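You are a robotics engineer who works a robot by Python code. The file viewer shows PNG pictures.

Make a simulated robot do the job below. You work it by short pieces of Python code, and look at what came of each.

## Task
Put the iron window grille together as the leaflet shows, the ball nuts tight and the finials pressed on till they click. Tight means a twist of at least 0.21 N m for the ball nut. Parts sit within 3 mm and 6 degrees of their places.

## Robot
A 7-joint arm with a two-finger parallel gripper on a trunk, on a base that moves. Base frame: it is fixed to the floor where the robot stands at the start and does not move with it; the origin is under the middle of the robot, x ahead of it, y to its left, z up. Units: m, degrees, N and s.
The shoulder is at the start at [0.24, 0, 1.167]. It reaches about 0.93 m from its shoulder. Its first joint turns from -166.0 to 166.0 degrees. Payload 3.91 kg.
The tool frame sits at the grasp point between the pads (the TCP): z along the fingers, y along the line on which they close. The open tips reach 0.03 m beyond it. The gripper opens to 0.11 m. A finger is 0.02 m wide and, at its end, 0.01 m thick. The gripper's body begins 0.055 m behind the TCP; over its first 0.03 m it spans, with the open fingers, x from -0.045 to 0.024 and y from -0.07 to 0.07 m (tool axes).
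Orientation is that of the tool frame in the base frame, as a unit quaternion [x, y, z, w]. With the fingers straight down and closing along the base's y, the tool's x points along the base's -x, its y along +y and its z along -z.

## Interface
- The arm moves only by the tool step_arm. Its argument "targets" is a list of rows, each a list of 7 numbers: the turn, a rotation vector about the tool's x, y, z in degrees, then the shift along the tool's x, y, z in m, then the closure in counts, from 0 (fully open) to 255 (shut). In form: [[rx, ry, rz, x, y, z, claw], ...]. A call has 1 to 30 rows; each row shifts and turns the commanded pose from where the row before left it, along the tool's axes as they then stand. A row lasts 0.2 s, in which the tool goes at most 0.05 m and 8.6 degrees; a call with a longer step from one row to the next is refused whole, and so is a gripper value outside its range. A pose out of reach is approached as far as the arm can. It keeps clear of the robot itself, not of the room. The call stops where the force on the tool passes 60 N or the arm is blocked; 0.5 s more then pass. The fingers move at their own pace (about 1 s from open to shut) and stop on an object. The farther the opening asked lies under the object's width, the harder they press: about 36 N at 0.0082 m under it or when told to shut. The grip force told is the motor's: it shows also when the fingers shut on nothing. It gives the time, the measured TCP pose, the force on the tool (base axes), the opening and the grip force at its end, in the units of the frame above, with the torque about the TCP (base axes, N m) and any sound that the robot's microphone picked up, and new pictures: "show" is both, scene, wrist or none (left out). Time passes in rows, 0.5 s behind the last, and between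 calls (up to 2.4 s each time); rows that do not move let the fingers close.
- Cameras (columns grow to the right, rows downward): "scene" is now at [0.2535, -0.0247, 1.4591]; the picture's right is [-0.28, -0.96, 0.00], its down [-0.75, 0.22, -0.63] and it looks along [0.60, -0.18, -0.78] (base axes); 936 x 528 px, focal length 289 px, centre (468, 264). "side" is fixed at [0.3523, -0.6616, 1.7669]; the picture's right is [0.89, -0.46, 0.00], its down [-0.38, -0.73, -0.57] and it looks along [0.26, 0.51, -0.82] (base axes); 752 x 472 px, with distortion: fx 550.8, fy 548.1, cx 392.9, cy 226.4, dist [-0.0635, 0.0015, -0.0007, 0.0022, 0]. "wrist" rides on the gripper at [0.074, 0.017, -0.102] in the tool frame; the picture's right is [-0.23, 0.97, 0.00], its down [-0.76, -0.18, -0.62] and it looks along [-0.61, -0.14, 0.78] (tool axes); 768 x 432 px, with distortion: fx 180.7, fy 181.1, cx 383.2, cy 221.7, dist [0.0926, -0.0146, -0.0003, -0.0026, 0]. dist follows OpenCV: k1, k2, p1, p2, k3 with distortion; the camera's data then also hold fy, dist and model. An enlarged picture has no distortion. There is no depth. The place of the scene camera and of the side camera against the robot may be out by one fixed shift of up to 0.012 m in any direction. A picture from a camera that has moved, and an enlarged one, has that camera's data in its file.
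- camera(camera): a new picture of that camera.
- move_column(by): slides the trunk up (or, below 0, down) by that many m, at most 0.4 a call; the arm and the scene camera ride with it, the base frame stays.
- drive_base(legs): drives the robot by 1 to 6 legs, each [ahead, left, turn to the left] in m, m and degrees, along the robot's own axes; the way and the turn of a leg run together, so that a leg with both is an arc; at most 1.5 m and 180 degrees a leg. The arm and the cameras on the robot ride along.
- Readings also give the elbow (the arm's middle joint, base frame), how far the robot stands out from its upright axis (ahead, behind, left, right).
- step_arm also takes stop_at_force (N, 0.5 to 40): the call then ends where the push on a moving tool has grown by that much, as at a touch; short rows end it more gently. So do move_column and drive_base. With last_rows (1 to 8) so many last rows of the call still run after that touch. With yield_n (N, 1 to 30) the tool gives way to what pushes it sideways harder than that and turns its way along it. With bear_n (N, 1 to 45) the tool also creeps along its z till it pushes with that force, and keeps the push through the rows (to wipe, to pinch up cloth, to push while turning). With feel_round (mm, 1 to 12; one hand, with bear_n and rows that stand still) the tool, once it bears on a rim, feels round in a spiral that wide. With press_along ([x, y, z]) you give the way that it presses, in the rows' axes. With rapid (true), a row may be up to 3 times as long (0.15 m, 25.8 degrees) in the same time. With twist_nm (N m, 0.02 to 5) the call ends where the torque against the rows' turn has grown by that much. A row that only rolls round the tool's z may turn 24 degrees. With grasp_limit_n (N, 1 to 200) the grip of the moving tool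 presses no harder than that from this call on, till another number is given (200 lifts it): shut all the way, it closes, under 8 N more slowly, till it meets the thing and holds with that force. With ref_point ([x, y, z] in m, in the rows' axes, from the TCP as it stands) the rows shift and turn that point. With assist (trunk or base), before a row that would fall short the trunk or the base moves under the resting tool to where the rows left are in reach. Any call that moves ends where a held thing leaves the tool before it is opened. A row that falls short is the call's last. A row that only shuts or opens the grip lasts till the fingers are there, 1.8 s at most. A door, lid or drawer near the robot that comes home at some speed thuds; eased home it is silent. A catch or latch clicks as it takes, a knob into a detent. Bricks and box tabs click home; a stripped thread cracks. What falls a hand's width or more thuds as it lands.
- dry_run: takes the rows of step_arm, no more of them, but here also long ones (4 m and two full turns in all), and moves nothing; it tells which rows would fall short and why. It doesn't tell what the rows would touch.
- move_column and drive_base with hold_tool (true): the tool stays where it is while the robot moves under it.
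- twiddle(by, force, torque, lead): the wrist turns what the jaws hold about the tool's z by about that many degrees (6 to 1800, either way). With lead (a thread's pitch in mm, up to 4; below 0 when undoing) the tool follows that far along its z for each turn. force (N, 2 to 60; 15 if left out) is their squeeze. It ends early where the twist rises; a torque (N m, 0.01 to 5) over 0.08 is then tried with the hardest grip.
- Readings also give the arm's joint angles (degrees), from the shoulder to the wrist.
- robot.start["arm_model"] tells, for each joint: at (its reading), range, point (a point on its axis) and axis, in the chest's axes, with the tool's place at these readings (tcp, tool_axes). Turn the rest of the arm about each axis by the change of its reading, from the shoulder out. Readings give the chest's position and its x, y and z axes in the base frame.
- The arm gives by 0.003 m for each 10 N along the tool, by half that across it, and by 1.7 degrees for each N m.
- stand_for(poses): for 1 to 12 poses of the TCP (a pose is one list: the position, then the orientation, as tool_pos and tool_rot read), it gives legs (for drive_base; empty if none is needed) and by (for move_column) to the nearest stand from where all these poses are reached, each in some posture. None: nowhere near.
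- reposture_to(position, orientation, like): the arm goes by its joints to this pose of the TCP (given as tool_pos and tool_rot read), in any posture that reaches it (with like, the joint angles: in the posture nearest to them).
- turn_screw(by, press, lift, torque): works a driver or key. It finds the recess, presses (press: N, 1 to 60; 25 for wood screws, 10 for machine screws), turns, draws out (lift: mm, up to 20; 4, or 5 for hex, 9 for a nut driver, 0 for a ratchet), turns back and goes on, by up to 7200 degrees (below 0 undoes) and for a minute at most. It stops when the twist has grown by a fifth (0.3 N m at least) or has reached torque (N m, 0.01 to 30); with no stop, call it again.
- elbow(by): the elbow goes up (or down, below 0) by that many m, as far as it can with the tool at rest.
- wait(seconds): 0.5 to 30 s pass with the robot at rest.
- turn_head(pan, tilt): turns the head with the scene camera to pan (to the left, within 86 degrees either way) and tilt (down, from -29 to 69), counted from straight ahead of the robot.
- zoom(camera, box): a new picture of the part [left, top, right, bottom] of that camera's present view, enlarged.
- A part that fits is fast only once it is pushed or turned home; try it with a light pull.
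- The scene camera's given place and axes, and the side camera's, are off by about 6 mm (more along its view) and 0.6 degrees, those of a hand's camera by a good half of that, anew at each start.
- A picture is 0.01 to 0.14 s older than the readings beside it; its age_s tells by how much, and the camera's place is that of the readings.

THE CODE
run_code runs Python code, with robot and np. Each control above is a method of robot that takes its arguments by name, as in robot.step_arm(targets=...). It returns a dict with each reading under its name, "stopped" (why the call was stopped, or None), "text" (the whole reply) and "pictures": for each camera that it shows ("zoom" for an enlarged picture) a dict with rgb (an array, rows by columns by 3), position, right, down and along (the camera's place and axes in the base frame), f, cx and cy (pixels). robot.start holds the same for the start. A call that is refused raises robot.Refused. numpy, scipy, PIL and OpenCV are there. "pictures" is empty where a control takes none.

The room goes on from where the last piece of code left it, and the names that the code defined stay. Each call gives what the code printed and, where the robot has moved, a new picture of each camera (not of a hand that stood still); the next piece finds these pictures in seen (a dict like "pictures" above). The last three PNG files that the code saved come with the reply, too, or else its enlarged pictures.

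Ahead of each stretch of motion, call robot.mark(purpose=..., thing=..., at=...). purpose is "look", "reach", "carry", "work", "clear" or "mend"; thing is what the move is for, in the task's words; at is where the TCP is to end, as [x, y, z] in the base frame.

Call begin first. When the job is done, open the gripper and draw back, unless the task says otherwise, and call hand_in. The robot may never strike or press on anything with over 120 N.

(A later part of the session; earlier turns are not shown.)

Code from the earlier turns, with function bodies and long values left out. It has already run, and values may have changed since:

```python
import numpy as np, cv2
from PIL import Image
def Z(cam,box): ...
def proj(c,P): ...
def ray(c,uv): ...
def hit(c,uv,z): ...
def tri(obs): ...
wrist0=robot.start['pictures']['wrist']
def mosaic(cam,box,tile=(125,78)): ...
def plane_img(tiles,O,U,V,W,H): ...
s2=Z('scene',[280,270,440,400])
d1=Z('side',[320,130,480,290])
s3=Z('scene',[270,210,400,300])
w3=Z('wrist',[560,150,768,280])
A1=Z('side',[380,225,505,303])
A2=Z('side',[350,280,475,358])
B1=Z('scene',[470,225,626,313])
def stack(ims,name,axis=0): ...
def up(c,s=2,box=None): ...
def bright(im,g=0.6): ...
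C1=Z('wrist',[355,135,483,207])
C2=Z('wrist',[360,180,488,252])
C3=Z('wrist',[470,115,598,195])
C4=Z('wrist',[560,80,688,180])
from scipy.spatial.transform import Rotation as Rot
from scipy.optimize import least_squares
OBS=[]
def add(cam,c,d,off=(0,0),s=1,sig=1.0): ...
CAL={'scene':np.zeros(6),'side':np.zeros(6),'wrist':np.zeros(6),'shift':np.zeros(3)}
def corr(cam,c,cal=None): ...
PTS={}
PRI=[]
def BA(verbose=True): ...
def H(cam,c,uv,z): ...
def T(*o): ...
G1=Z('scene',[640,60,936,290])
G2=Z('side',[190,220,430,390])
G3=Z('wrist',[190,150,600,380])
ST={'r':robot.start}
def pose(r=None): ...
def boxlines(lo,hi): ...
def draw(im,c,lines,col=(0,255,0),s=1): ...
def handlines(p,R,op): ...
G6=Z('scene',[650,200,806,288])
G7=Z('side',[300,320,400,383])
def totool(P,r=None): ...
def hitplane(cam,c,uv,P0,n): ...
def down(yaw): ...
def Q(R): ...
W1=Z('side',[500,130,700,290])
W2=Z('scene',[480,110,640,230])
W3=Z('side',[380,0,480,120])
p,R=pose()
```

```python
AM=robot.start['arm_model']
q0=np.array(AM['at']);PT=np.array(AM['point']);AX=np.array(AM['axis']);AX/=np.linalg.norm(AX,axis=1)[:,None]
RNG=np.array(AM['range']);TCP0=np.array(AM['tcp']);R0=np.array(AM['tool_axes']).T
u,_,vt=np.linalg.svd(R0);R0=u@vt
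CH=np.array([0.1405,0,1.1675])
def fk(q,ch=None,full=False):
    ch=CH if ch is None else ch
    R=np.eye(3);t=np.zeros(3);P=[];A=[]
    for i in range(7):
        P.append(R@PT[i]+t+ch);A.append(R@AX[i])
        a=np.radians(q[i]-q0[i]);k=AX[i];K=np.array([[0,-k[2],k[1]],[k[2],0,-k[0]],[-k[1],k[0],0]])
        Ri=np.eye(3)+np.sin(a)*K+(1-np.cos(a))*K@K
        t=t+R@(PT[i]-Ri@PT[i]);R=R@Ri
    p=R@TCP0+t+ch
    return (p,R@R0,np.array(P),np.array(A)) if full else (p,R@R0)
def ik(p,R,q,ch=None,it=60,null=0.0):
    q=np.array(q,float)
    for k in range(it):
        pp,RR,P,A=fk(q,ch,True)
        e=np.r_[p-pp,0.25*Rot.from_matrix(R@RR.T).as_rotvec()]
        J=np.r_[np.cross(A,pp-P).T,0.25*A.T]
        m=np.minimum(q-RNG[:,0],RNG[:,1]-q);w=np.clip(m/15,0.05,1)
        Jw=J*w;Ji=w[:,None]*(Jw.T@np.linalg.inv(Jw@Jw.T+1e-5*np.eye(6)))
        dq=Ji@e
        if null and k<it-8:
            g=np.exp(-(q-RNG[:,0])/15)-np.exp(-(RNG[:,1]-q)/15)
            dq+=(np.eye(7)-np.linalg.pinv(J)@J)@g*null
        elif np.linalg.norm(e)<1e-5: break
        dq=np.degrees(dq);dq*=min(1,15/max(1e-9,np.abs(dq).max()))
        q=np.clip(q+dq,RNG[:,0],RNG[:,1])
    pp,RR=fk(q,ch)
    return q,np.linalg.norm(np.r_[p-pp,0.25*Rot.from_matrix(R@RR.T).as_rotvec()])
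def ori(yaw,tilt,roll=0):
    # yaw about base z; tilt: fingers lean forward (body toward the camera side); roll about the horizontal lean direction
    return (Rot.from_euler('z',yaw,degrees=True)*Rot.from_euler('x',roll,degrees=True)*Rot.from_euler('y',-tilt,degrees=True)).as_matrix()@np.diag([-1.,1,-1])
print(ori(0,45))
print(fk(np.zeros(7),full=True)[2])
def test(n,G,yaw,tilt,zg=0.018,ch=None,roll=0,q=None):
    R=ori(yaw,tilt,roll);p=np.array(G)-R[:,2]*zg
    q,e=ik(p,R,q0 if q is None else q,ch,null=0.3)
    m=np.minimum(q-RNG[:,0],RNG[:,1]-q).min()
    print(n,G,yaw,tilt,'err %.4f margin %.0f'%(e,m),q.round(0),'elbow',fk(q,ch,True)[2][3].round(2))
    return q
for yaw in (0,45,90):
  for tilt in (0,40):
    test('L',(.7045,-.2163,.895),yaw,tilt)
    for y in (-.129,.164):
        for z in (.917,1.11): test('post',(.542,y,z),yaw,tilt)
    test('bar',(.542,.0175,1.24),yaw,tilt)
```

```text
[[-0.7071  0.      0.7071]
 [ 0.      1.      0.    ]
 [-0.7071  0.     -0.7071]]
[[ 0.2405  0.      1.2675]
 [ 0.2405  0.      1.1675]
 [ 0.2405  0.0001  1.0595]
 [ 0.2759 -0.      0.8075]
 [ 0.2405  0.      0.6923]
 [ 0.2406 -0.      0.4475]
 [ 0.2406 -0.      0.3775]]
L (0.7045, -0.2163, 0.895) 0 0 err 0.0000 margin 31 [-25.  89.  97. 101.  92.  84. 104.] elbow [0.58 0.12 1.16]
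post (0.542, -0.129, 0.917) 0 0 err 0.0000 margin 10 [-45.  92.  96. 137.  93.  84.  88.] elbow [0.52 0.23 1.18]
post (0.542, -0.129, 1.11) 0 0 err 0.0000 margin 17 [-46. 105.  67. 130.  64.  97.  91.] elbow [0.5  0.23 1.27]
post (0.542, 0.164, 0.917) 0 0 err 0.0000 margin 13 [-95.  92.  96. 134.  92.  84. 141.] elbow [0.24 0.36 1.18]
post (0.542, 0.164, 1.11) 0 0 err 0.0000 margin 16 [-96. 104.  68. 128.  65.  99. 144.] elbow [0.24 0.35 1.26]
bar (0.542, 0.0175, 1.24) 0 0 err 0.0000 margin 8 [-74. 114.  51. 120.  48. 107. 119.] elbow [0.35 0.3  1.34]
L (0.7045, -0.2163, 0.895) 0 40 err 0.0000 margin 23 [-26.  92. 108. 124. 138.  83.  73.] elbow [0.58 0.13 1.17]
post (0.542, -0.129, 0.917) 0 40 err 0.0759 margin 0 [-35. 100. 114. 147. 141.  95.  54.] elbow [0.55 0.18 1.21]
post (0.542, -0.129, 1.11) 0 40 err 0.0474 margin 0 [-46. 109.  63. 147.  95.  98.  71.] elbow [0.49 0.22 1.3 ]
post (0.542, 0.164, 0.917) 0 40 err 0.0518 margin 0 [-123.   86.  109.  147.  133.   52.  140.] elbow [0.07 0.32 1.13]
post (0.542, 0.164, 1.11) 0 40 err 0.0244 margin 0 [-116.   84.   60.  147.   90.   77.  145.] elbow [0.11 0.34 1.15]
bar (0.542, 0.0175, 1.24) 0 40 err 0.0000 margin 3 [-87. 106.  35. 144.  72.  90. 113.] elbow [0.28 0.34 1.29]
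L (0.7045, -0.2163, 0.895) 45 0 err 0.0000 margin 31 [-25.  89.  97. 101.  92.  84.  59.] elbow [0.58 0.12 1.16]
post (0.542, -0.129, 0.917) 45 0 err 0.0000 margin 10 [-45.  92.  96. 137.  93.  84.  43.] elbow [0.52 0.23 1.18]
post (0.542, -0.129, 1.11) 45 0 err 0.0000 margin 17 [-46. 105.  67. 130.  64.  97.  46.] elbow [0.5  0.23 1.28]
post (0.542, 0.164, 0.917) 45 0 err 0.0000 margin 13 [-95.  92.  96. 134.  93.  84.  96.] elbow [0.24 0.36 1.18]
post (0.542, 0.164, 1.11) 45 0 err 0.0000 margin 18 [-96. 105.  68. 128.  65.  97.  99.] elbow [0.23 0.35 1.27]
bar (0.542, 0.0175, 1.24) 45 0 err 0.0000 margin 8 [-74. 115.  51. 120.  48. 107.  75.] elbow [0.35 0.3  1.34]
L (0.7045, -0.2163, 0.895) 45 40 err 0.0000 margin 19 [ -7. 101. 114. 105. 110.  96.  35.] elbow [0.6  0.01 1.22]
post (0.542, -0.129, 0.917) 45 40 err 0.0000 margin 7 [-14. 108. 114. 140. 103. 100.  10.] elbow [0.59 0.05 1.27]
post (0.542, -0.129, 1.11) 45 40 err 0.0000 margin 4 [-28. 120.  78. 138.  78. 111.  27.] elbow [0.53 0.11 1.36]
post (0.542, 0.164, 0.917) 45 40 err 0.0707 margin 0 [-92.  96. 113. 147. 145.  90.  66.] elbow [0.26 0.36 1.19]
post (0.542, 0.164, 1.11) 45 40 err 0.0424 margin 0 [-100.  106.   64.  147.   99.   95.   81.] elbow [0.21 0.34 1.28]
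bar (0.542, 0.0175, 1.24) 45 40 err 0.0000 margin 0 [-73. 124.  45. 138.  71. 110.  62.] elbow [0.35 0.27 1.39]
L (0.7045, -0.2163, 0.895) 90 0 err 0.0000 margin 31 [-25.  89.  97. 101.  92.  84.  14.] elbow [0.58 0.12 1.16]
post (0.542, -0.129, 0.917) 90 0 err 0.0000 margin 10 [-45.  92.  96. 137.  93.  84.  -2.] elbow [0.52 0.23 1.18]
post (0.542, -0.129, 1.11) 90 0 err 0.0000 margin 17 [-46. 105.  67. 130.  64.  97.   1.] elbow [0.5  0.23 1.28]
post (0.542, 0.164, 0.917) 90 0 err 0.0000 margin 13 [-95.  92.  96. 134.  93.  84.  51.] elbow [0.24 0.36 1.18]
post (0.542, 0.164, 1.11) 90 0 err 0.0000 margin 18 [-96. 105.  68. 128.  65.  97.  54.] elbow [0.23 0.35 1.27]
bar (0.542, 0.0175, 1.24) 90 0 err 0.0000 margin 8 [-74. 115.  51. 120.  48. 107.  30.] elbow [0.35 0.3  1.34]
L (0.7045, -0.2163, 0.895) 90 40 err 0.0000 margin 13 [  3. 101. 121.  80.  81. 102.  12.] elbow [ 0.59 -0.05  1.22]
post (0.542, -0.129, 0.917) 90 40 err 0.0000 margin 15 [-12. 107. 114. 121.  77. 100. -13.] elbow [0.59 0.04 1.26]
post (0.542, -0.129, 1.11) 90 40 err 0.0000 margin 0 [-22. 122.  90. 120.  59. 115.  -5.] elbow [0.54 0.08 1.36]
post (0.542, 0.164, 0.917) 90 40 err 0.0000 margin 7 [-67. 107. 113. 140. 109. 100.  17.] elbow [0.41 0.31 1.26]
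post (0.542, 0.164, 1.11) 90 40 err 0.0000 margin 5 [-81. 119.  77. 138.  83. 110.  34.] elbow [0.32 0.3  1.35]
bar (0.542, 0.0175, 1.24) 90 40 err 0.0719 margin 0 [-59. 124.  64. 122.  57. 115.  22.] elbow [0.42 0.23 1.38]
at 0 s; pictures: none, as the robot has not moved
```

```python
from scipy.ndimage import map_coordinates, gaussian_filter, gaussian_filter1d
def gray(c,g=0.6):
    if '_g' not in c: c['_g']=gaussian_filter(255*(c['rgb'].astype(float).mean(2)/255)**g,0.7)
    return c['_g']
def fitcirc(cam,c,P,r,sign=1,w=0.0015,arc=(0,360),fixr=False,ax=None,n=72):
    # circle round P in the plane spanned by ax; sign=+1: brighter outside
    G=gray(c);cc=corr(cam,c) if cam else c;P=np.array(P,float)
    ex,ey=ax if ax is not None else (np.array([1.,0,0]),np.array([0,1.,0]))
    th=np.radians(np.linspace(arc[0],arc[1],n,endpoint=False));D=np.cos(th)[:,None]*ex+np.sin(th)[:,None]*ey
    for ww in (w,w*.6,w*.35):
        rs=np.linspace(r-ww,r+ww,41)
        X=P+D[:,None,:]*rs[None,:,None]
        uv=proj(cc,X.reshape(-1,3))-0.5
        I=map_coordinates(G,[uv[:,1],uv[:,0]],order=1,mode='nearest').reshape(n,-1)
        g=gaussian_filter1d(I,1.5,axis=1,order=1);g=g*sign if sign else np.abs(g)
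        k=g[:,1:-1].argmax(1)+1;s=g[np.arange(n),k];rr=rs[k]
        ok=s>0.25*np.percentile(s,70)
        A=np.c_[np.cos(th),np.sin(th),np.ones(n)*(0 if fixr else 1)]
        f=least_squares(lambda x:(A@x-(rr-r))[ok]*1000,np.zeros(3),loss='cauchy',f_scale=0.1)
        P=P+f.x[0]*ex+f.x[1]*ey;r=r+(0 if fixr else f.x[2])
    return P,r,float(np.median(np.abs(f.fun))),proj(cc,P)
for n,cs in [('L1',[('side',A1),('scene',B1),('wrist',C2)]),('L2',[('side',A1),('scene',B1),('wrist',C2)]),('S2',[('side',A1),('scene',B1),('wrist',C1)]),('K2',[('side',A2),('scene',B1),('wrist',C1)])]:
    for cam,c in cs:
        P,r,e,uv=fitcirc(cam,c,PTS[n],.0065,1);P2,r2,e2,_=fitcirc(cam,c,PTS[n],.0105,0)
        print(n,cam,P,'ID %.2f'%(r*2000),round(e,3),'OD %.2f'%(r2*2000),round(e2,3),uv.round(1))
for n in ('h0','h2'): 
    P,r,e,uv=fitcirc('scene',s2,PTS[n],.0065,0);print(n,P,r*2000,e)
for y in (-.0525,.0175,.0875):
    P,r,e,uv=fitcirc('wrist',C3,(.5425,y,.832),.0065,1);print(y,P,r*2000,e)
Y1=Z('scene',[285,300,345,345]);Y2=Z('wrist',[525,165,570,200]);Y3=Z('side',[335,190,375,225])
Image.fromarray(bright(Y1['rgb'],.8)).save('a.png');Image.fromarray(Y2['rgb']).save('b.png');Image.fromarray(bright(Y3['rgb'],.8)).save('c.png')
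print(Y1['f'],Y2['f'],Y3['f'])
```

```text
L1 side [ 0.7047 -0.2163  0.911 ] ID 13.23 0.028 OD 21.05 0.034 [453.1 100.7]
L1 scene [ 0.7046 -0.2167  0.911 ] ID 13.14 0.049 OD 21.02 0.085 [114.6 124.8]
L1 wrist [ 0.7055 -0.2165  0.911 ] ID 12.78 0.118 OD 21.02 0.113 [641.4 291. ]
L2 side [ 0.7049 -0.2707  0.9111] ID 13.27 0.03 OD 21.06 0.031 [546.  234.7]
L2 scene [ 0.7046 -0.2707  0.9111] ID 13.16 0.056 OD 20.99 0.067 [236.3  98. ]
L2 wrist [ 0.7054 -0.2708  0.9111] ID 12.82 0.084 OD 21.01 0.11 [523.2 311. ]
S2 side [ 0.6343 -0.2713  0.8671] ID 13.24 0.03 OD 21.07 0.036 [333.8 400. ]
S2 scene [ 0.6345 -0.2709  0.8671] ID 13.14 0.05 OD 20.98 0.073 [286.1 289.3]
S2 wrist [ 0.6353 -0.2707  0.8671] ID 12.87 0.06 OD 21.06 0.093 [525. 407.]
K2 side [ 0.5713 -0.2686  0.8277] ID 13.44 0.045 OD 23.01 0.175 [326.1 202.2]
K2 scene [ 0.572  -0.2691  0.8277] ID 13.34 0.051 OD 22.38 0.163 [326.8 464.2]
K2 wrist [ 0.5724 -0.2681  0.8277] ID 13.19 0.05 OD 22.77 0.153 [504.8 247.2]
h0 [0.6622 0.1642 0.8204] 13.59641283408475 0.10146546017302739
h2 [0.6628 0.0885 0.8196] 13.643637541255039 0.1048342880129312
-0.0525 [ 0.543  -0.0526  0.832 ] 13.652314510333838 0.12545585573882545
0.0175 [0.5428 0.0174 0.832 ] 13.720704576598052 0.12621776360736772
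0.0875 [0.5428 0.0874 0.832 ] 13.755226551955944 0.10926786264994387
3389.4 2336.2 7388.2
at 0 s; pictures: a.png, b.png, c.png
```

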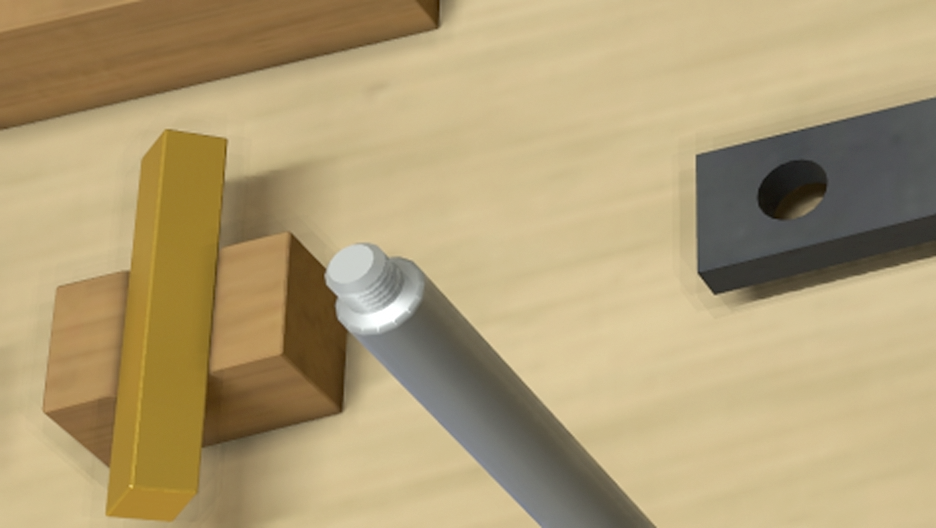

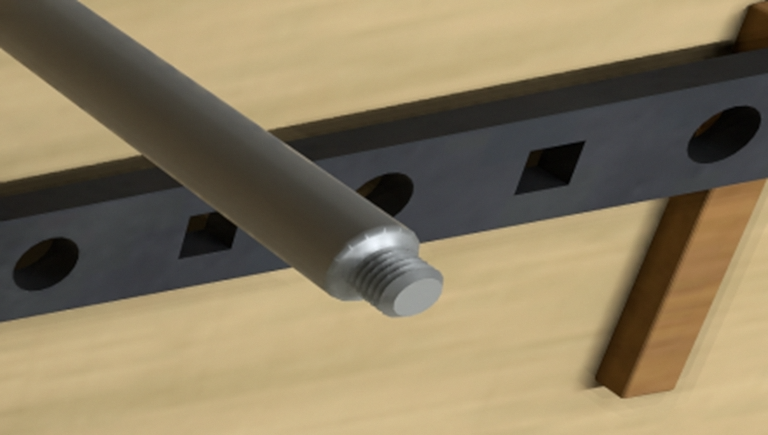

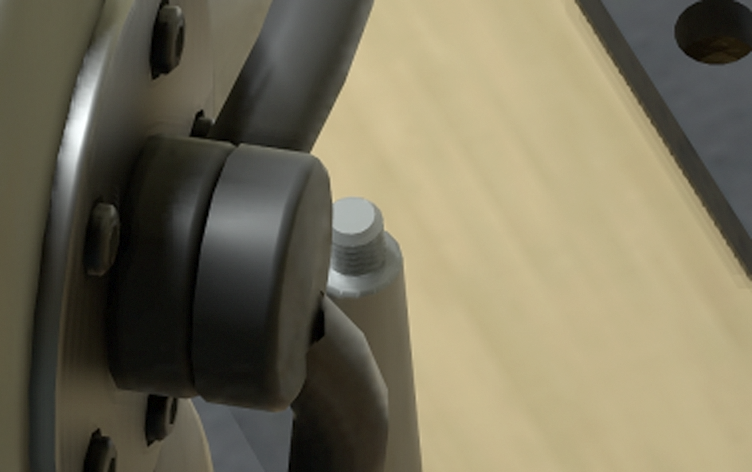

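```python
from scipy.spatial.transform import Slerp
def refit(cam,c,n,r,sign=1,sig=0.5,P=None,maxe=0.2,w=.0015,quiet=True,**k):
    P0=PTS[n] if P is None else np.array(P)
    Pf,rf,e,uv=fitcirc(cam,c,P0,r,sign,w=w,**k)
    ok=e<maxe and abs(rf-r)<.0006
    if not quiet or not ok: print(n,cam,Pf,'d %.2f'%(rf*2000),round(e,3),'' if ok else 'REJECTED')
    if ok:
        for i in range(len(OBS)-1,-1,-1):
            o=OBS[i]
            if o[0]==cam and o[2]==n and np.allclose(o[1]['position'],c['position']) and np.allclose(o[1]['along'],c['along']): OBS.pop(i)
        OBS.append((cam,{k:v for k,v in c.items() if k not in('rgb','_g')},n,uv,sig))
    return Pf
for cam,c,ns in [('side',A1,'L1 L2 S1 S2 K1'),('side',A2,'K2 K3'),('scene',B1,'L1 L2 S1 S2 K1 K2 K3'),('wrist',C1,'K2 K3 S2'),('wrist',C2,'L1 L2')]:
    for n in ns.split(): refit(cam,c,n,.0066)
for cam,c,ns in [('side',d1,'h2 h6'),('scene',s2,'h0 h2'),('wrist',C3,'h2 h6'),('wrist',C4,'h0')]:
    for n in ns.split(): refit(cam,c,n,.0069,0)
OBS[:]=[o for o in OBS if o[2]!='PR']
add('wrist',Y2,dict(PR=(416,297)),sig=1.5);add('side',Y3,dict(PR=(353,216)),sig=1.5);add('scene',Y1,dict(PL=(352,264)),sig=1.5)
BA()
for n in 'L1 L2 S1 S2 PR h0 h2 h6'.split(): print(n,PTS[n])
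CMD={'p':np.array([0.3985,-0.386,1.2014]),'R':np.diag([-1.,1,-1]),'c':0}
LOG=[]
def cl(op): return float(np.clip(round(255*(1-op/0.11)),0,255))
def rows_for(poses,claws):
    p,R=CMD['p'].copy(),CMD['R'].copy();rows=[]
    for (pn,Rn),c in zip(poses,claws):
        rows.append([float(x) for x in np.r_[Rot.from_matrix(R.T@Rn).as_rotvec(degrees=True),R.T@(pn-p),c]]);p,R=pn,Rn
    return rows
def plan(wps,v=0.2,w=38,blend=0.04,ramp=0.5):
    P=[CMD['p']];Rs=[CMD['R']]
    for x in wps:
        if isinstance(x,tuple) and len(x)==2: P.append(np.array(x[0],float));Rs.append(x[1])
        else: P.append(np.array(x,float));Rs.append(Rs[-1])
    P=np.array(P);n=len(P)-1;sl=Slerp(np.arange(n+1),Rot.from_matrix(Rs))
    U=np.linspace(0,n,n*200+1);X=np.stack([np.interp(U,np.arange(n+1),P[:,k]) for k in range(3)],1)
    bl=blend if hasattr(blend,'__len__') else [blend]*n
    for i in range(1,n):
        la,lb=np.linalg.norm(P[i]-P[i-1]),np.linalg.norm(P[i+1]-P[i])
        if min(la,lb)<1e-6 or bl[i-1]<=0: continue
        a,b=min(.5,bl[i-1]/la),min(.5,bl[i-1]/lb);A,B=P[i]+(P[i-1]-P[i])*a,P[i]+(P[i+1]-P[i])*b
        m=(U>=i-a)&(U<=i+b);t=np.where(U[m]<i,(U[m]-i+a)/a*.5,.5+(U[m]-i)/b*.5)[:,None]
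        X[m]=(1-t)**2*A+2*t*(1-t)*P[i]+t*t*B
    RR=sl(U);dth=np.degrees((RR[:-1].inv()*RR[1:]).magnitude())
    vv=np.array(v if hasattr(v,'__len__') else [v]*n)[np.minimum(U[:-1].astype(int),n-1)]
    S=np.r_[0,np.cumsum(np.maximum(np.linalg.norm(np.diff(X,axis=0),axis=1)/vv,dth/w)+1e-9)]
    Tt=S[-1];ramp=min(ramp,Tt);N=max(1,int(np.ceil((Tt+ramp)/0.2)))
    t=np.arange(1,N+1)/N*(Tt+ramp)
    s=np.where(t<ramp,t*t/2/ramp,np.where(t>Tt,Tt-(Tt+ramp-t)**2/2/ramp,t-ramp/2))
    u=np.clip(np.interp(s,S,U),0,n);u[-1]=n
    return [(np.array([np.interp(x,U,X[:,k]) for k in range(3)]),sl(x).as_matrix()) for x in u],u
def camtcp(c):
    M=np.stack([c['right'],c['down'],c['along']],1);R=M@MW.T;u,_,vt=np.linalg.svd(R);R=u@vt
    return c['position']-R@OW,R
Rs0=np.diag([-1.,1,-1]);MW=Rs0.T@np.stack([wrist0['right'],wrist0['down'],wrist0['along']],1);OW=Rs0.T@(wrist0['position']-CMD['p'])
def rep(r):
    ST['r']=r;p,R=pose(r);LOG.append((CMD['p'].copy(),CMD['R'].copy(),{k:v for k,v in r.items() if k!='pictures'}))
    print('t',r['t'],'stop',r['stopped'],'| pos',p,'-cmd mm',((p-CMD['p'])*1000).round(1),'rot',Rot.from_matrix(R@CMD['R'].T).as_rotvec(degrees=True).round(2),'F',r['ft_force'],'M',r['moment'],'op',r['opening'],r['finger_force'],'q',r['joint angles'],'chest',r['chest position'])
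    known=('t:','tool_pos','tool_rot','ft_force','moment','opening','finger_force','joint angles','elbow','trunk travel','robot x','stands out','chest','head pan')
    for l in r['text'].split('\n'):
        if not l.startswith(known): print('   >',l)
def send(poses,claws,**k):
    for i in range(0,len(poses),30):
        r=robot.step_arm(targets=rows_for(poses[i:i+30],claws[i:i+30]),**k)
        CMD['p'],CMD['R']=poses[i:i+30][-1][0].copy(),poses[i:i+30][-1][1].copy();CMD['c']=claws[i:i+30][-1]
        rep(r)
        if r['stopped']:
            CMD['p'],CMD['R']=pose(r);break
    return r
def go(wps,c=None,dry=False,v=0.2,w=38,blend=0.04,ramp=0.5,pre=0,post=0,cpost=None,cfrom=0,**k):
    poses,u=plan(wps,v,w,blend,ramp);c=CMD['c'] if c is None else c
    claws=[c if x>=cfrom else CMD['c'] for x in u]
    poses=[(CMD['p'],CMD['R'])]*pre+poses+[poses[-1]]*post;claws=[c]*pre+claws+[c if cpost is None else cpost]*post
    if dry:
        if len(poses)>30: ii=np.linspace(0,len(poses)-1,30).astype(int);poses=[poses[i] for i in ii];claws=[claws[i] for i in ii]
        print(len(u),robot.dry_run(targets=rows_for(poses,claws))['text']);return
    return send(poses,claws,**k)
go([((.69,-.216,1.10),ori(55,0)),(.7045,-.2165,.975)],c=cl(.045),dry=True)
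```

```text
scene [-0.3  0.6  9. ] [-0.43  0.11 -0.26]
side [-1.9  1.2 -4.2] [ 0.18 -0.18 -0.07]
wrist [ 0.3  0.5 -0.7] [-0.07  0.02  0.03]
shift [-1.5 -1.7 -3.5] []
rms 0.5989574275355469 []
L1 [ 0.7067 -0.2167  0.9105]
L2 [ 0.7067 -0.2711  0.9105]
S1 [ 0.6361 -0.2169  0.8662]
S2 [ 0.6362 -0.2712  0.8663]
PR [ 0.5455 -0.1276  1.0137]
h0 [0.6662 0.1678 0.8165]
h2 [0.6662 0.0909 0.8167]
h6 [ 0.6664 -0.0502  0.8168]
15 every row is in reach
at 0 s; pictures: scene, wrist, side
```

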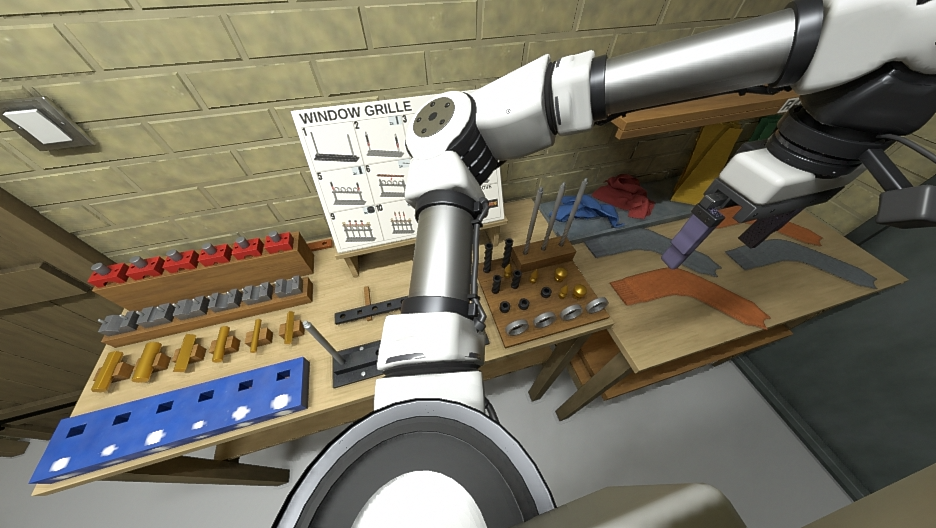

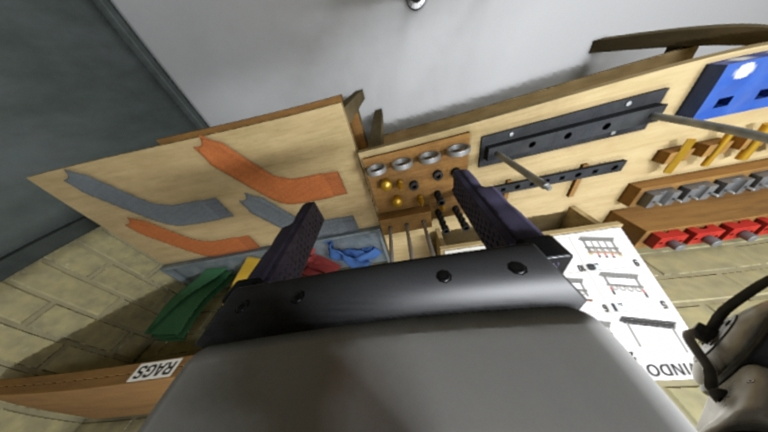

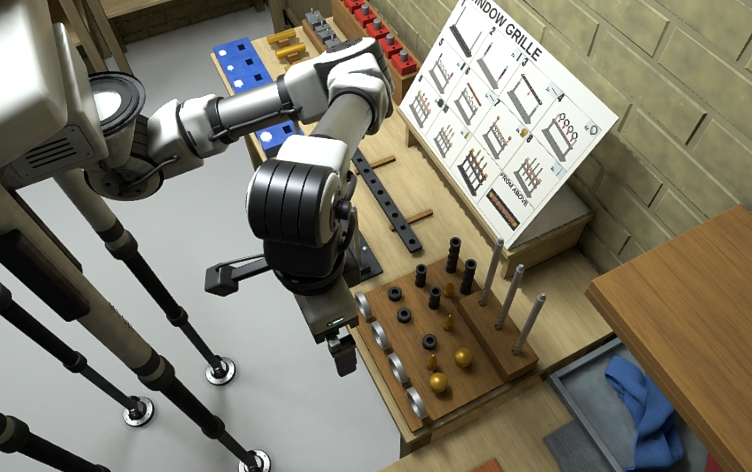

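```python
robot.mark(purpose='reach',thing='first long sleeve',at=[.7057,-.2166,.925])
r=go([((.69,-.216,1.10),ori(55,0)),(.7057,-.2166,.975)],c=cl(.045))
c=robot.camera(camera='wrist')['pictures']['wrist'];pc,Rc=camtcp(c);print('camtcp',pc,Rot.from_matrix(Rc@CMD['R'].T).as_rotvec(degrees=True))
print(r['text']);print(fk(r['joint angles'],np.array(r['chest position']))[0])
```

```text
t 3.5 stop None | pos [ 0.705  -0.2151  0.975 ] -cmd mm [-0.7  1.5  0. ] rot [-0.1  -0.05  0.03] F [0.3, 0.1, 1.5] M [-0.04, -0.02, 0.0] op 0.045 0.0 q [-25.7, 93.2, 90.7, 101.1, 87.0, 88.5, 49.7] chest [0.1408, -0.0002, 1.167]
   > joints allow a turn about the tool's z of: [120.0, -220.0]
camtcp [ 0.7037 -0.216   0.976 ] [-0.1716  0.0661 -0.0534]
t: 3.5
tool_pos: [0.705, -0.2151, 0.975]
tool_rot: [-0.462, 0.887, -0.001, 0.0]
ft_force: [0.3, 0.1, 1.5]
moment: [-0.04, -0.02, 0.0]
opening: 0.045
finger_force: 0.0
joint angles: [-25.7, 93.2, 90.7, 101.1, 87.0, 88.5, 49.7]
elbow: [0.5796, 0.1231, 1.1836]
joints allow a turn about the tool's z of: [120.0, -220.0]
trunk travel left (down, up): [-0.682, 0.0]
robot x, y, heading: [0.0022, 0.0022, 0.1]
stands out: [0.764, 0.34, 0.34, 0.34]
chest position: [0.1408, -0.0002, 1.167]
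chest axes: [[1.0, 0.0, 0.0], [0.0, 1.0, 0.0], [0.0, 0.0, 1.0]]
head pan, tilt: [-16.5, 51.2]
[ 0.7053 -0.2161  0.9753]
at 4 s; pictures: scene, wrist, side
```

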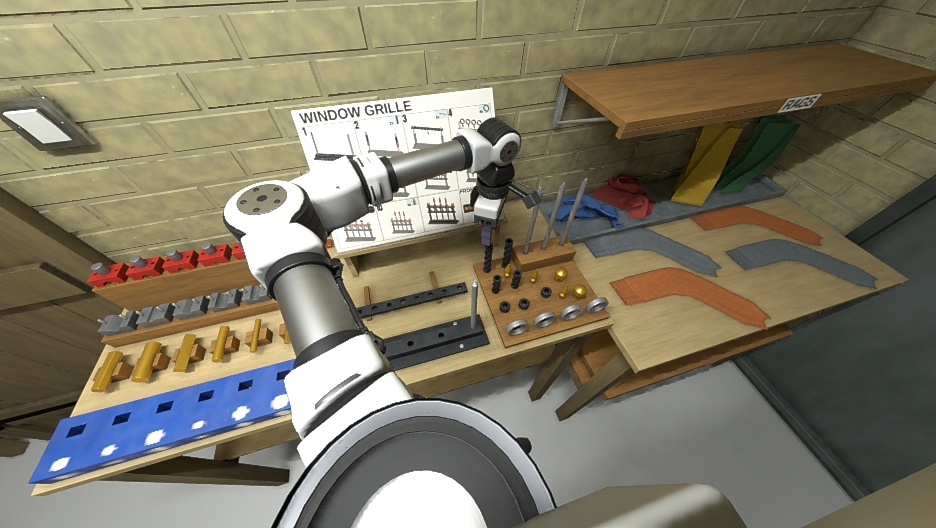

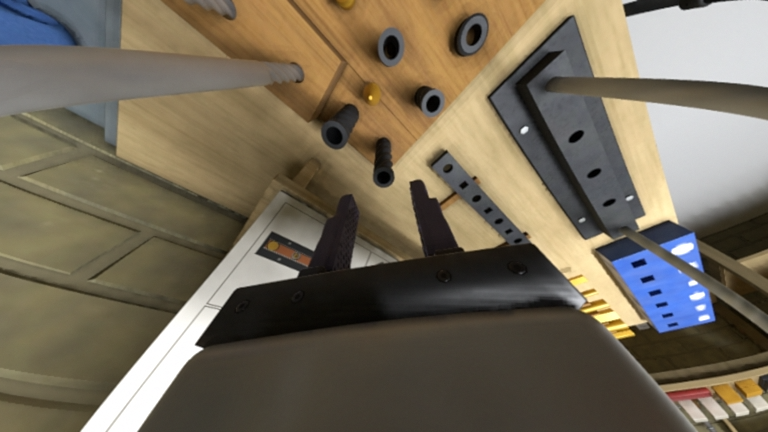

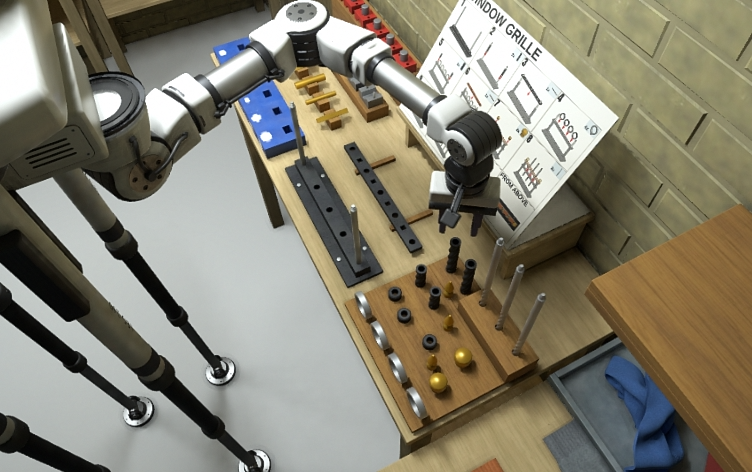

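```python
SZ={'side':(752,472),'scene':(936,528),'wrist':(768,432)}
NOW={}
def snap():
    for cam in SZ: NOW[cam]=robot.camera(camera=cam)['pictures'][cam]
def zat(cam,P,k=6):
    uv=proj(corr(cam,NOW[cam]),P);W,Hh=SZ[cam];w,h=W/k,Hh/k
    if not(0<uv[0]<W and 0<uv[1]<Hh): return None
    l=np.clip(uv[0]-w/2,0,W-w);t=np.clip(uv[1]-h/2,0,Hh-h)
    return Z(cam,[l,t,l+w,t+h])
def crop(cam,c,P,half=90,s=2,g=.7,mark=None):
    uv=proj(corr(cam,c),P);M=np.array([[s,0,half*s-s*uv[0]+(s-1)/2],[0,s,half*s-s*uv[1]+(s-1)/2]],float)
    im=cv2.warpAffine(bright(c['rgb'],g),M,(2*half*s,2*half*s),flags=cv2.INTER_CUBIC)
    cc=dict(corr(cam,c));cc['f']=cc['f']*s;cc['cx']=(c['cx']-uv[0]+half)*s;cc['cy']=(c['cy']-uv[1]+half)*s
    if mark: draw(im,cc,mark)
    return im
def circ(P,r,n=24,ax=None):
    ex,ey=ax if ax is not None else (np.array([1.,0,0]),np.array([0,1.,0]))
    t=np.linspace(0,2*np.pi,n+1);X=np.array(P)+r*(np.cos(t)[:,None]*ex+np.sin(t)[:,None]*ey)
    return list(zip(X[:-1],X[1:]))
def sheet(ims,name,nc=5):
    h,w=ims[0].shape[:2];ims=list(ims)+[np.zeros_like(ims[0])]*((-len(ims))%nc)
    Image.fromarray(np.concatenate([np.concatenate(ims[i:i+nc],1) for i in range(0,len(ims),nc)],0)).save(name)
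RAD={}
for n in 'L1 L2 S1 S2 K1 K2 K3'.split(): RAD[n]=(.0066,1)
for n in 'h0 h2 h4 h6 h8'.split(): RAD[n]=(.0069,0)
for n in 'b1 b2 b3'.split(): RAD[n]=(.0069,1)
for n in 'PL PR'.split(): RAD[n]=(.003,0)
PTS.update(h4=np.array([.6663,.0203,.8167]),h8=np.array([.6665,-.127,.8168]),b1=np.array([.545,.090,.830]),b2=np.array([.545,.020,.830]),b3=np.array([.545,-.050,.830]),PL=np.array([.545,.167,1.0137]))
def observe(cam,names,k=6,w=.0025,show=True,sig=.5):
    ims=[]
    for n in names.split():
        c=zat(cam,PTS[n],k)
        if c is None: print(n,cam,'out of view');continue
        r,sg=RAD[n];P=refit(cam,c,n,r,sg,w=min(w,r*.4),sig=sig)
        if show:
            d=np.linalg.norm(c['position']-P);half=int(c['f']*.012/((P-c['position'])@c['along']))
            im=cv2.resize(crop(cam,c,P,half,3,mark=circ(P,r)),(180,180),interpolation=cv2.INTER_AREA);cv2.putText(im,cam[:2]+' '+n,(2,14),0,.5,(255,0,0),1);ims.append(im)
    return ims
snap()
ims=observe('side','h0 h2 h4 h6 h8 b1 b2 b3 PL PR')+observe('scene','h2 h4 h6 h8 b1 b2 b3 PR')+observe('wrist','L1 L2 S1 S2 K1 h8 h6 h4 b1 b2 b3')
sheet(ims,'a.png',8)
```

```text
b1 scene [0.5456 0.0885 0.83  ] d 8.84 0.257 REJECTED
L1 wrist [ 0.7071 -0.215   0.9105] d 17.55 0.166 REJECTED
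S2 wrist [ 0.6351 -0.2695  0.8663] d 9.84 0.09 REJECTED
K1 wrist [ 0.5778 -0.2205  0.8277] d 11.33 0.222 REJECTED
h8 wrist [ 0.6653 -0.1249  0.8168] d 10.17 0.282 REJECTED
h4 wrist [0.665  0.0217 0.8167] d 8.32 0.304 REJECTED
at 4 s; pictures: a.png
```

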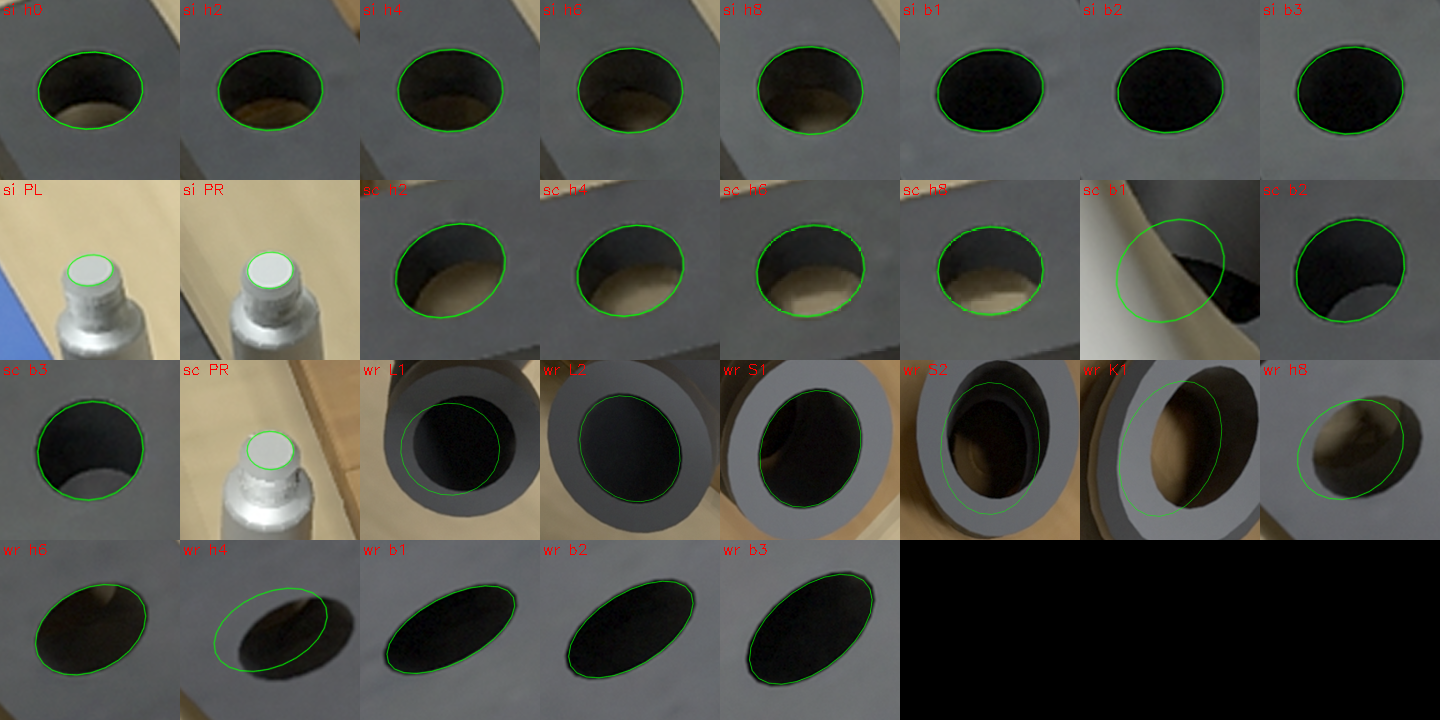

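```python
_fit0=fitcirc
def coarse(cam,c,P,r,sign,R=.004,ax=None,arc=(0,360)):
    G=gray(c);cc=corr(cam,c) if cam else c;P=np.array(P,float)
    ex,ey=ax if ax is not None else (np.array([1.,0,0]),np.array([0,1.,0]))
    th=np.radians(np.linspace(arc[0],arc[1],36,endpoint=False));D=np.cos(th)[:,None]*ex+np.sin(th)[:,None]*ey
    g=np.arange(-R,R+1e-9,.0003);a,b=[x.ravel() for x in np.meshgrid(g,g)];C=P+a[:,None]*ex+b[:,None]*ey
    I=[]
    for rr in (r-.0005,r+.0005):
        uv=proj(cc,(C[:,None]+D[None]*rr).reshape(-1,3))-.5;I.append(map_coordinates(G,[uv[:,1],uv[:,0]],order=1,mode='nearest').reshape(len(C),-1))
    d=I[1]-I[0];d=d*sign if sign else np.abs(d)
    return C[(np.sign(d)*np.sqrt(np.abs(d))).mean(1).argmax()]
def fitcirc(cam,c,P,r,sign=1,w=0.0015,R=.004,**k):
    if R: P=coarse(cam,c,P,r,sign,R,k.get('ax'),k.get('arc',(0,360)))
    return _fit0(cam,c,P,r,sign,w=min(w,.001),**k)
POSE={0:dict(p=np.array([0.3985,-0.386,1.2014]),R=Rs0,x=np.zeros(6),given=camtcp(wrist0),read=pose(robot.start))}
CUR={'k':0}
def tag(c,k):
    c['k']=k;P=POSE[k];c['position']=P['p']+P['R']@OW;c['right'],c['down'],c['along']=(P['R']@MW).T;return c
def snap():
    for cam in SZ: NOW[cam]=robot.camera(camera=cam)['pictures'][cam]
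    last=POSE[CUR['k']]
    if not(np.allclose(last['p'],CMD['p'],atol=1e-6) and np.allclose(last['R'],CMD['R'],atol=1e-6) and last.get('t',0)==ST['r']['t']):
        CUR['k']=max(POSE)+1;POSE[CUR['k']]=dict(p=CMD['p'].copy(),R=CMD['R'].copy(),x=np.zeros(6),given=camtcp(NOW['wrist']),read=pose(),t=ST['r']['t'],q=ST['r']['joint angles'],ch=np.array(ST['r']['chest position']))
    tag(NOW['wrist'],CUR['k'])
def Z(cam,box):
    c=robot.zoom(camera=cam,box=[int(round(b)) for b in box])['pictures']['zoom']
    return tag(c,CUR['k']) if cam=='wrist' else c
def rv(v):
    a=np.linalg.norm(v)
    if a<1e-12: return np.eye(3)
    k=v/a;K=np.array([[0,-k[2],k[1]],[k[2],0,-k[0]],[-k[1],k[0],0]]);return np.eye(3)+np.sin(a)*K+(1-np.cos(a))*K@K
def corr(cam,c,cal=None,px=None):
    cal=cal or CAL
    M=np.stack([c['right'],c['down'],c['along']],1);u,_,vt=np.linalg.svd(M);M=u@vt
    p=cal[cam];M2=M@rv(p[3:]);o=dict(c);pos=c['position']+M@p[:3]+(cal['shift'] if cam!='wrist' else 0)
    if cam=='wrist':
        P=POSE[c.get('k',0)];x=P['x'] if px is None else px;D=rv(x[3:]);pos=P['p']+x[:3]+D@(pos-P['p']);M2=D@M2
    o['position']=pos;o['right'],o['down'],o['along']=M2.T
    return o
def true(k=None):
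    P=POSE[CUR['k'] if k is None else k];return P['p']+P['x'][:3],rv(P['x'][3:])@P['R']
TOOLPTS=[]  # (cam, cdict, pose id, tool xyz, uv, sigma)
def BA(verbose=True,sp=.0007,sr=.0025):
    from collections import Counter
    cnt=Counter(o[2] for o in OBS)
    for p in PRI: cnt[p[0]]+=2
    names=[n for n in cnt if cnt[n]>1];obs=[o for o in OBS if o[2] in names]
    ks=sorted({o[1].get('k',0) for o in obs if o[0]=='wrist'}|{o[2] for o in TOOLPTS})
    x0=np.concatenate([CAL['scene'],CAL['side'],CAL['wrist'],CAL['shift']]+[POSE[k]['x'] for k in ks]+[PTS[n] if n in PTS else tri([(corr(o[0],o[1]),o[3]) for o in obs if o[2]==n])[0] for n in names])
    ki={k:21+6*i for i,k in enumerate(ks)};n0=21+6*len(ks);idx={n:n0+3*i for i,n in enumerate(names)}
    groups={}
    for o in obs: groups.setdefault((o[0],o[1].get('k',0) if o[0]=='wrist' else tuple(np.r_[o[1]['position'],o[1]['along']])),[]).append(o)
    GG=[]
    for (cam,k),g in groups.items():
        GG.append((cam,k,g,np.array([idx[o[2]] for o in g]),np.array([[(o[3][0]-o[1]['cx'])/o[1]['f'],(o[3][1]-o[1]['cy'])/o[1]['f']] for o in g]),np.array([o[1]['f']/o[4] for o in g])))
    sg=np.array([.004,.004,.007,.007,.007,.007]*2+[.002,.002,.003,.004,.004,.004]+[.005]*3+([sp]*3+[sr]*3)*len(ks))
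    def res(x,det=False):
        cal=dict(scene=x[:6],side=x[6:12],wrist=x[12:18],shift=x[18:21]);r=[x[:n0]/sg];D=[]
        for cam,k,g,ii,xy,wt in GG:
            c=corr(cam,g[0][1],cal,x[ki[k]:ki[k]+6] if cam=='wrist' else None)
            P=x[ii[:,None]+np.arange(3)]-c['position'];e=(np.c_[P@c['right'],P@c['down']]/(P@c['along'])[:,None]-xy)*wt[:,None]
            r.append(e.ravel())
            if det: D+=[(cam,k if cam=='wrist' else '',o[2],ee.round(1)) for o,ee in zip(g,e)]
        for cam,c,k,X,uv,s in TOOLPTS:
            px=x[ki[k]:ki[k]+6];P=POSE[k];e=(proj(corr(cam,c,cal,px),P['p']+px[:3]+rv(px[3:])@P['R']@X)-uv)/s;r.append(e)
            if det: D.append((cam,k,'tool',e.round(1)))
        for n,p,s in PRI: r.append((x[idx[n]:idx[n]+3]-p)/s)
        return D if det else np.concatenate(r)
    x=x0.copy()
    for it in range(6):
        r=res(x);J=np.stack([(res(x+1e-6*e)-r)/1e-6 for e in np.eye(len(x))],1)
        w=1/np.sqrt(1+(r/2)**2);w[:n0]=1;dx=np.linalg.lstsq(J*w[:,None],-r*w,rcond=None)[0];x+=dx
        if np.abs(dx).max()<2e-5: break
    CAL.update(scene=x[:6],side=x[6:12],wrist=x[12:18],shift=x[18:21])
    for k in ks: POSE[k]['x']=x[ki[k]:ki[k]+6].copy()
    for n in names: PTS[n]=x[idx[n]:idx[n]+3].copy()
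    if verbose:
        for k,v in CAL.items(): print(k,(v[:3]*1000).round(1),np.degrees(v[3:]).round(2))
        for k in ks[-6:]:
            P=POSE[k];print('pose',k,(P['x'][:3]*1000).round(1),np.degrees(P['x'][3:]).round(2),'| cam',((P['given'][0]-P['p'])*1000).round(1),Rot.from_matrix(P['given'][1]@P['R'].T).as_rotvec(degrees=True).round(2),'| read',((P['read'][0]-P['p'])*1000).round(1))
        D=res(x,True);print('rms',np.sqrt(np.mean([d[3]@d[3] for d in D])).round(2),[d for d in D if np.abs(d[3]).max()>3])
# drop the wrist fits of this stop and do them again
OBS[:]=[o for o in OBS if not(o[0]=='wrist' and o[1]['position'][2]<1.2)]
snap()
ims=observe('wrist','L1 L2 S1 S2 K1 h8 h6 h4 b1 b2 b3',sig=.7)
sheet(ims,'a.png',6)
BA()
for n in 'L1 L2 S1 S2 PL PR b1 b2 b3 h0 h2 h4 h6 h8'.split(): print(n,PTS[n])
```

```text
scene [ 0.1 -1.1  9.5] [-0.49  0.13 -0.25]
side [-2.9  1.6 -1.4] [ 0.29 -0.23 -0.13]
wrist [ 0.9  0.  -1.6] [-0.16  0.09  0.03]
shift [-1.  -1.5 -3.5] []
pose 0 [0.1 0.1 0.3] [ 0.05 -0.07  0.  ] | cam [0. 0. 0.] [ 0. -0. -0.] | read [-2.2  1.   0. ]
pose 1 [-0.1 -0.1 -0.3] [-0.03 -0.03  0.  ] | cam [-2.   0.6  1. ] [-0.17  0.07 -0.05] | read [-0.7  1.5  0. ]
rms 0.57 []
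L1 [ 0.7044 -0.216   0.915 ]
L2 [ 0.7046 -0.27    0.9149]
S1 [ 0.6345 -0.2161  0.8709]
S2 [ 0.6346 -0.2702  0.8709]
PL [0.5433 0.1644 1.0173]
PR [ 0.5442 -0.1274  1.017 ]
b1 [0.5437 0.0888 0.8329]
b2 [0.5439 0.0188 0.8329]
b3 [ 0.5441 -0.0512  0.8329]
h0 [0.6635 0.165  0.823 ]
h2 [0.6637 0.0891 0.8229]
h4 [0.664  0.0191 0.8229]
h6 [ 0.6642 -0.0509  0.8228]
h8 [ 0.6643 -0.127   0.8228]
at 4 s; pictures: a.png
```

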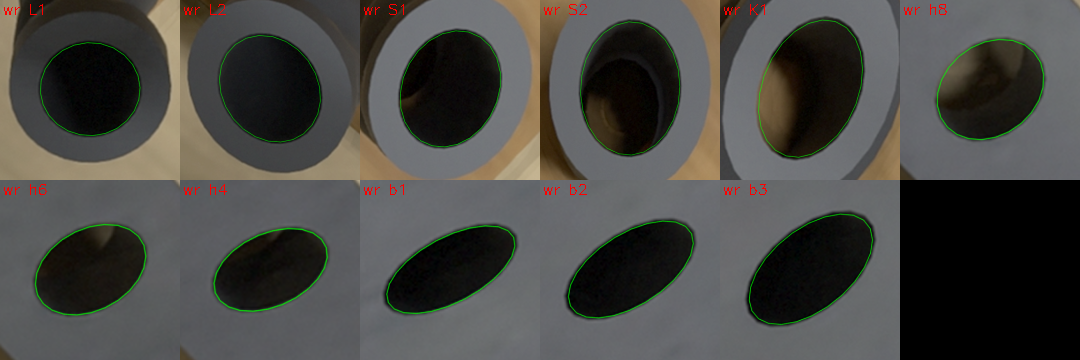

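```python
p,R=true()
J1=Z('wrist',[320,155,448,227]);J2=zat('side',p+R@[0,0,.01]);J3=zat('scene',p+R@[0,0,.01],9)
for n,cam,g in [('a','wrist',J1),('b','side',J2),('c','scene',J3)]:
    im=up({'rgb':bright(g['rgb'],.6)},2)
    L=[(p+R@a,p+R@b) for s in (1,-1) for a,b in [((-.0095,s*.0225,.029),(.0095,s*.0225,.029)),((-.0095,s*.0225,.029),(-.0095,s*.0225,.02)),((.0095,s*.0225,.029),(.0095,s*.0225,.02))]]
    Image.fromarray(draw(im,corr(cam,g),L,s=2)).save(n+'.png')
```

```text
at 4 s; pictures: a.png, b.png, c.png
```

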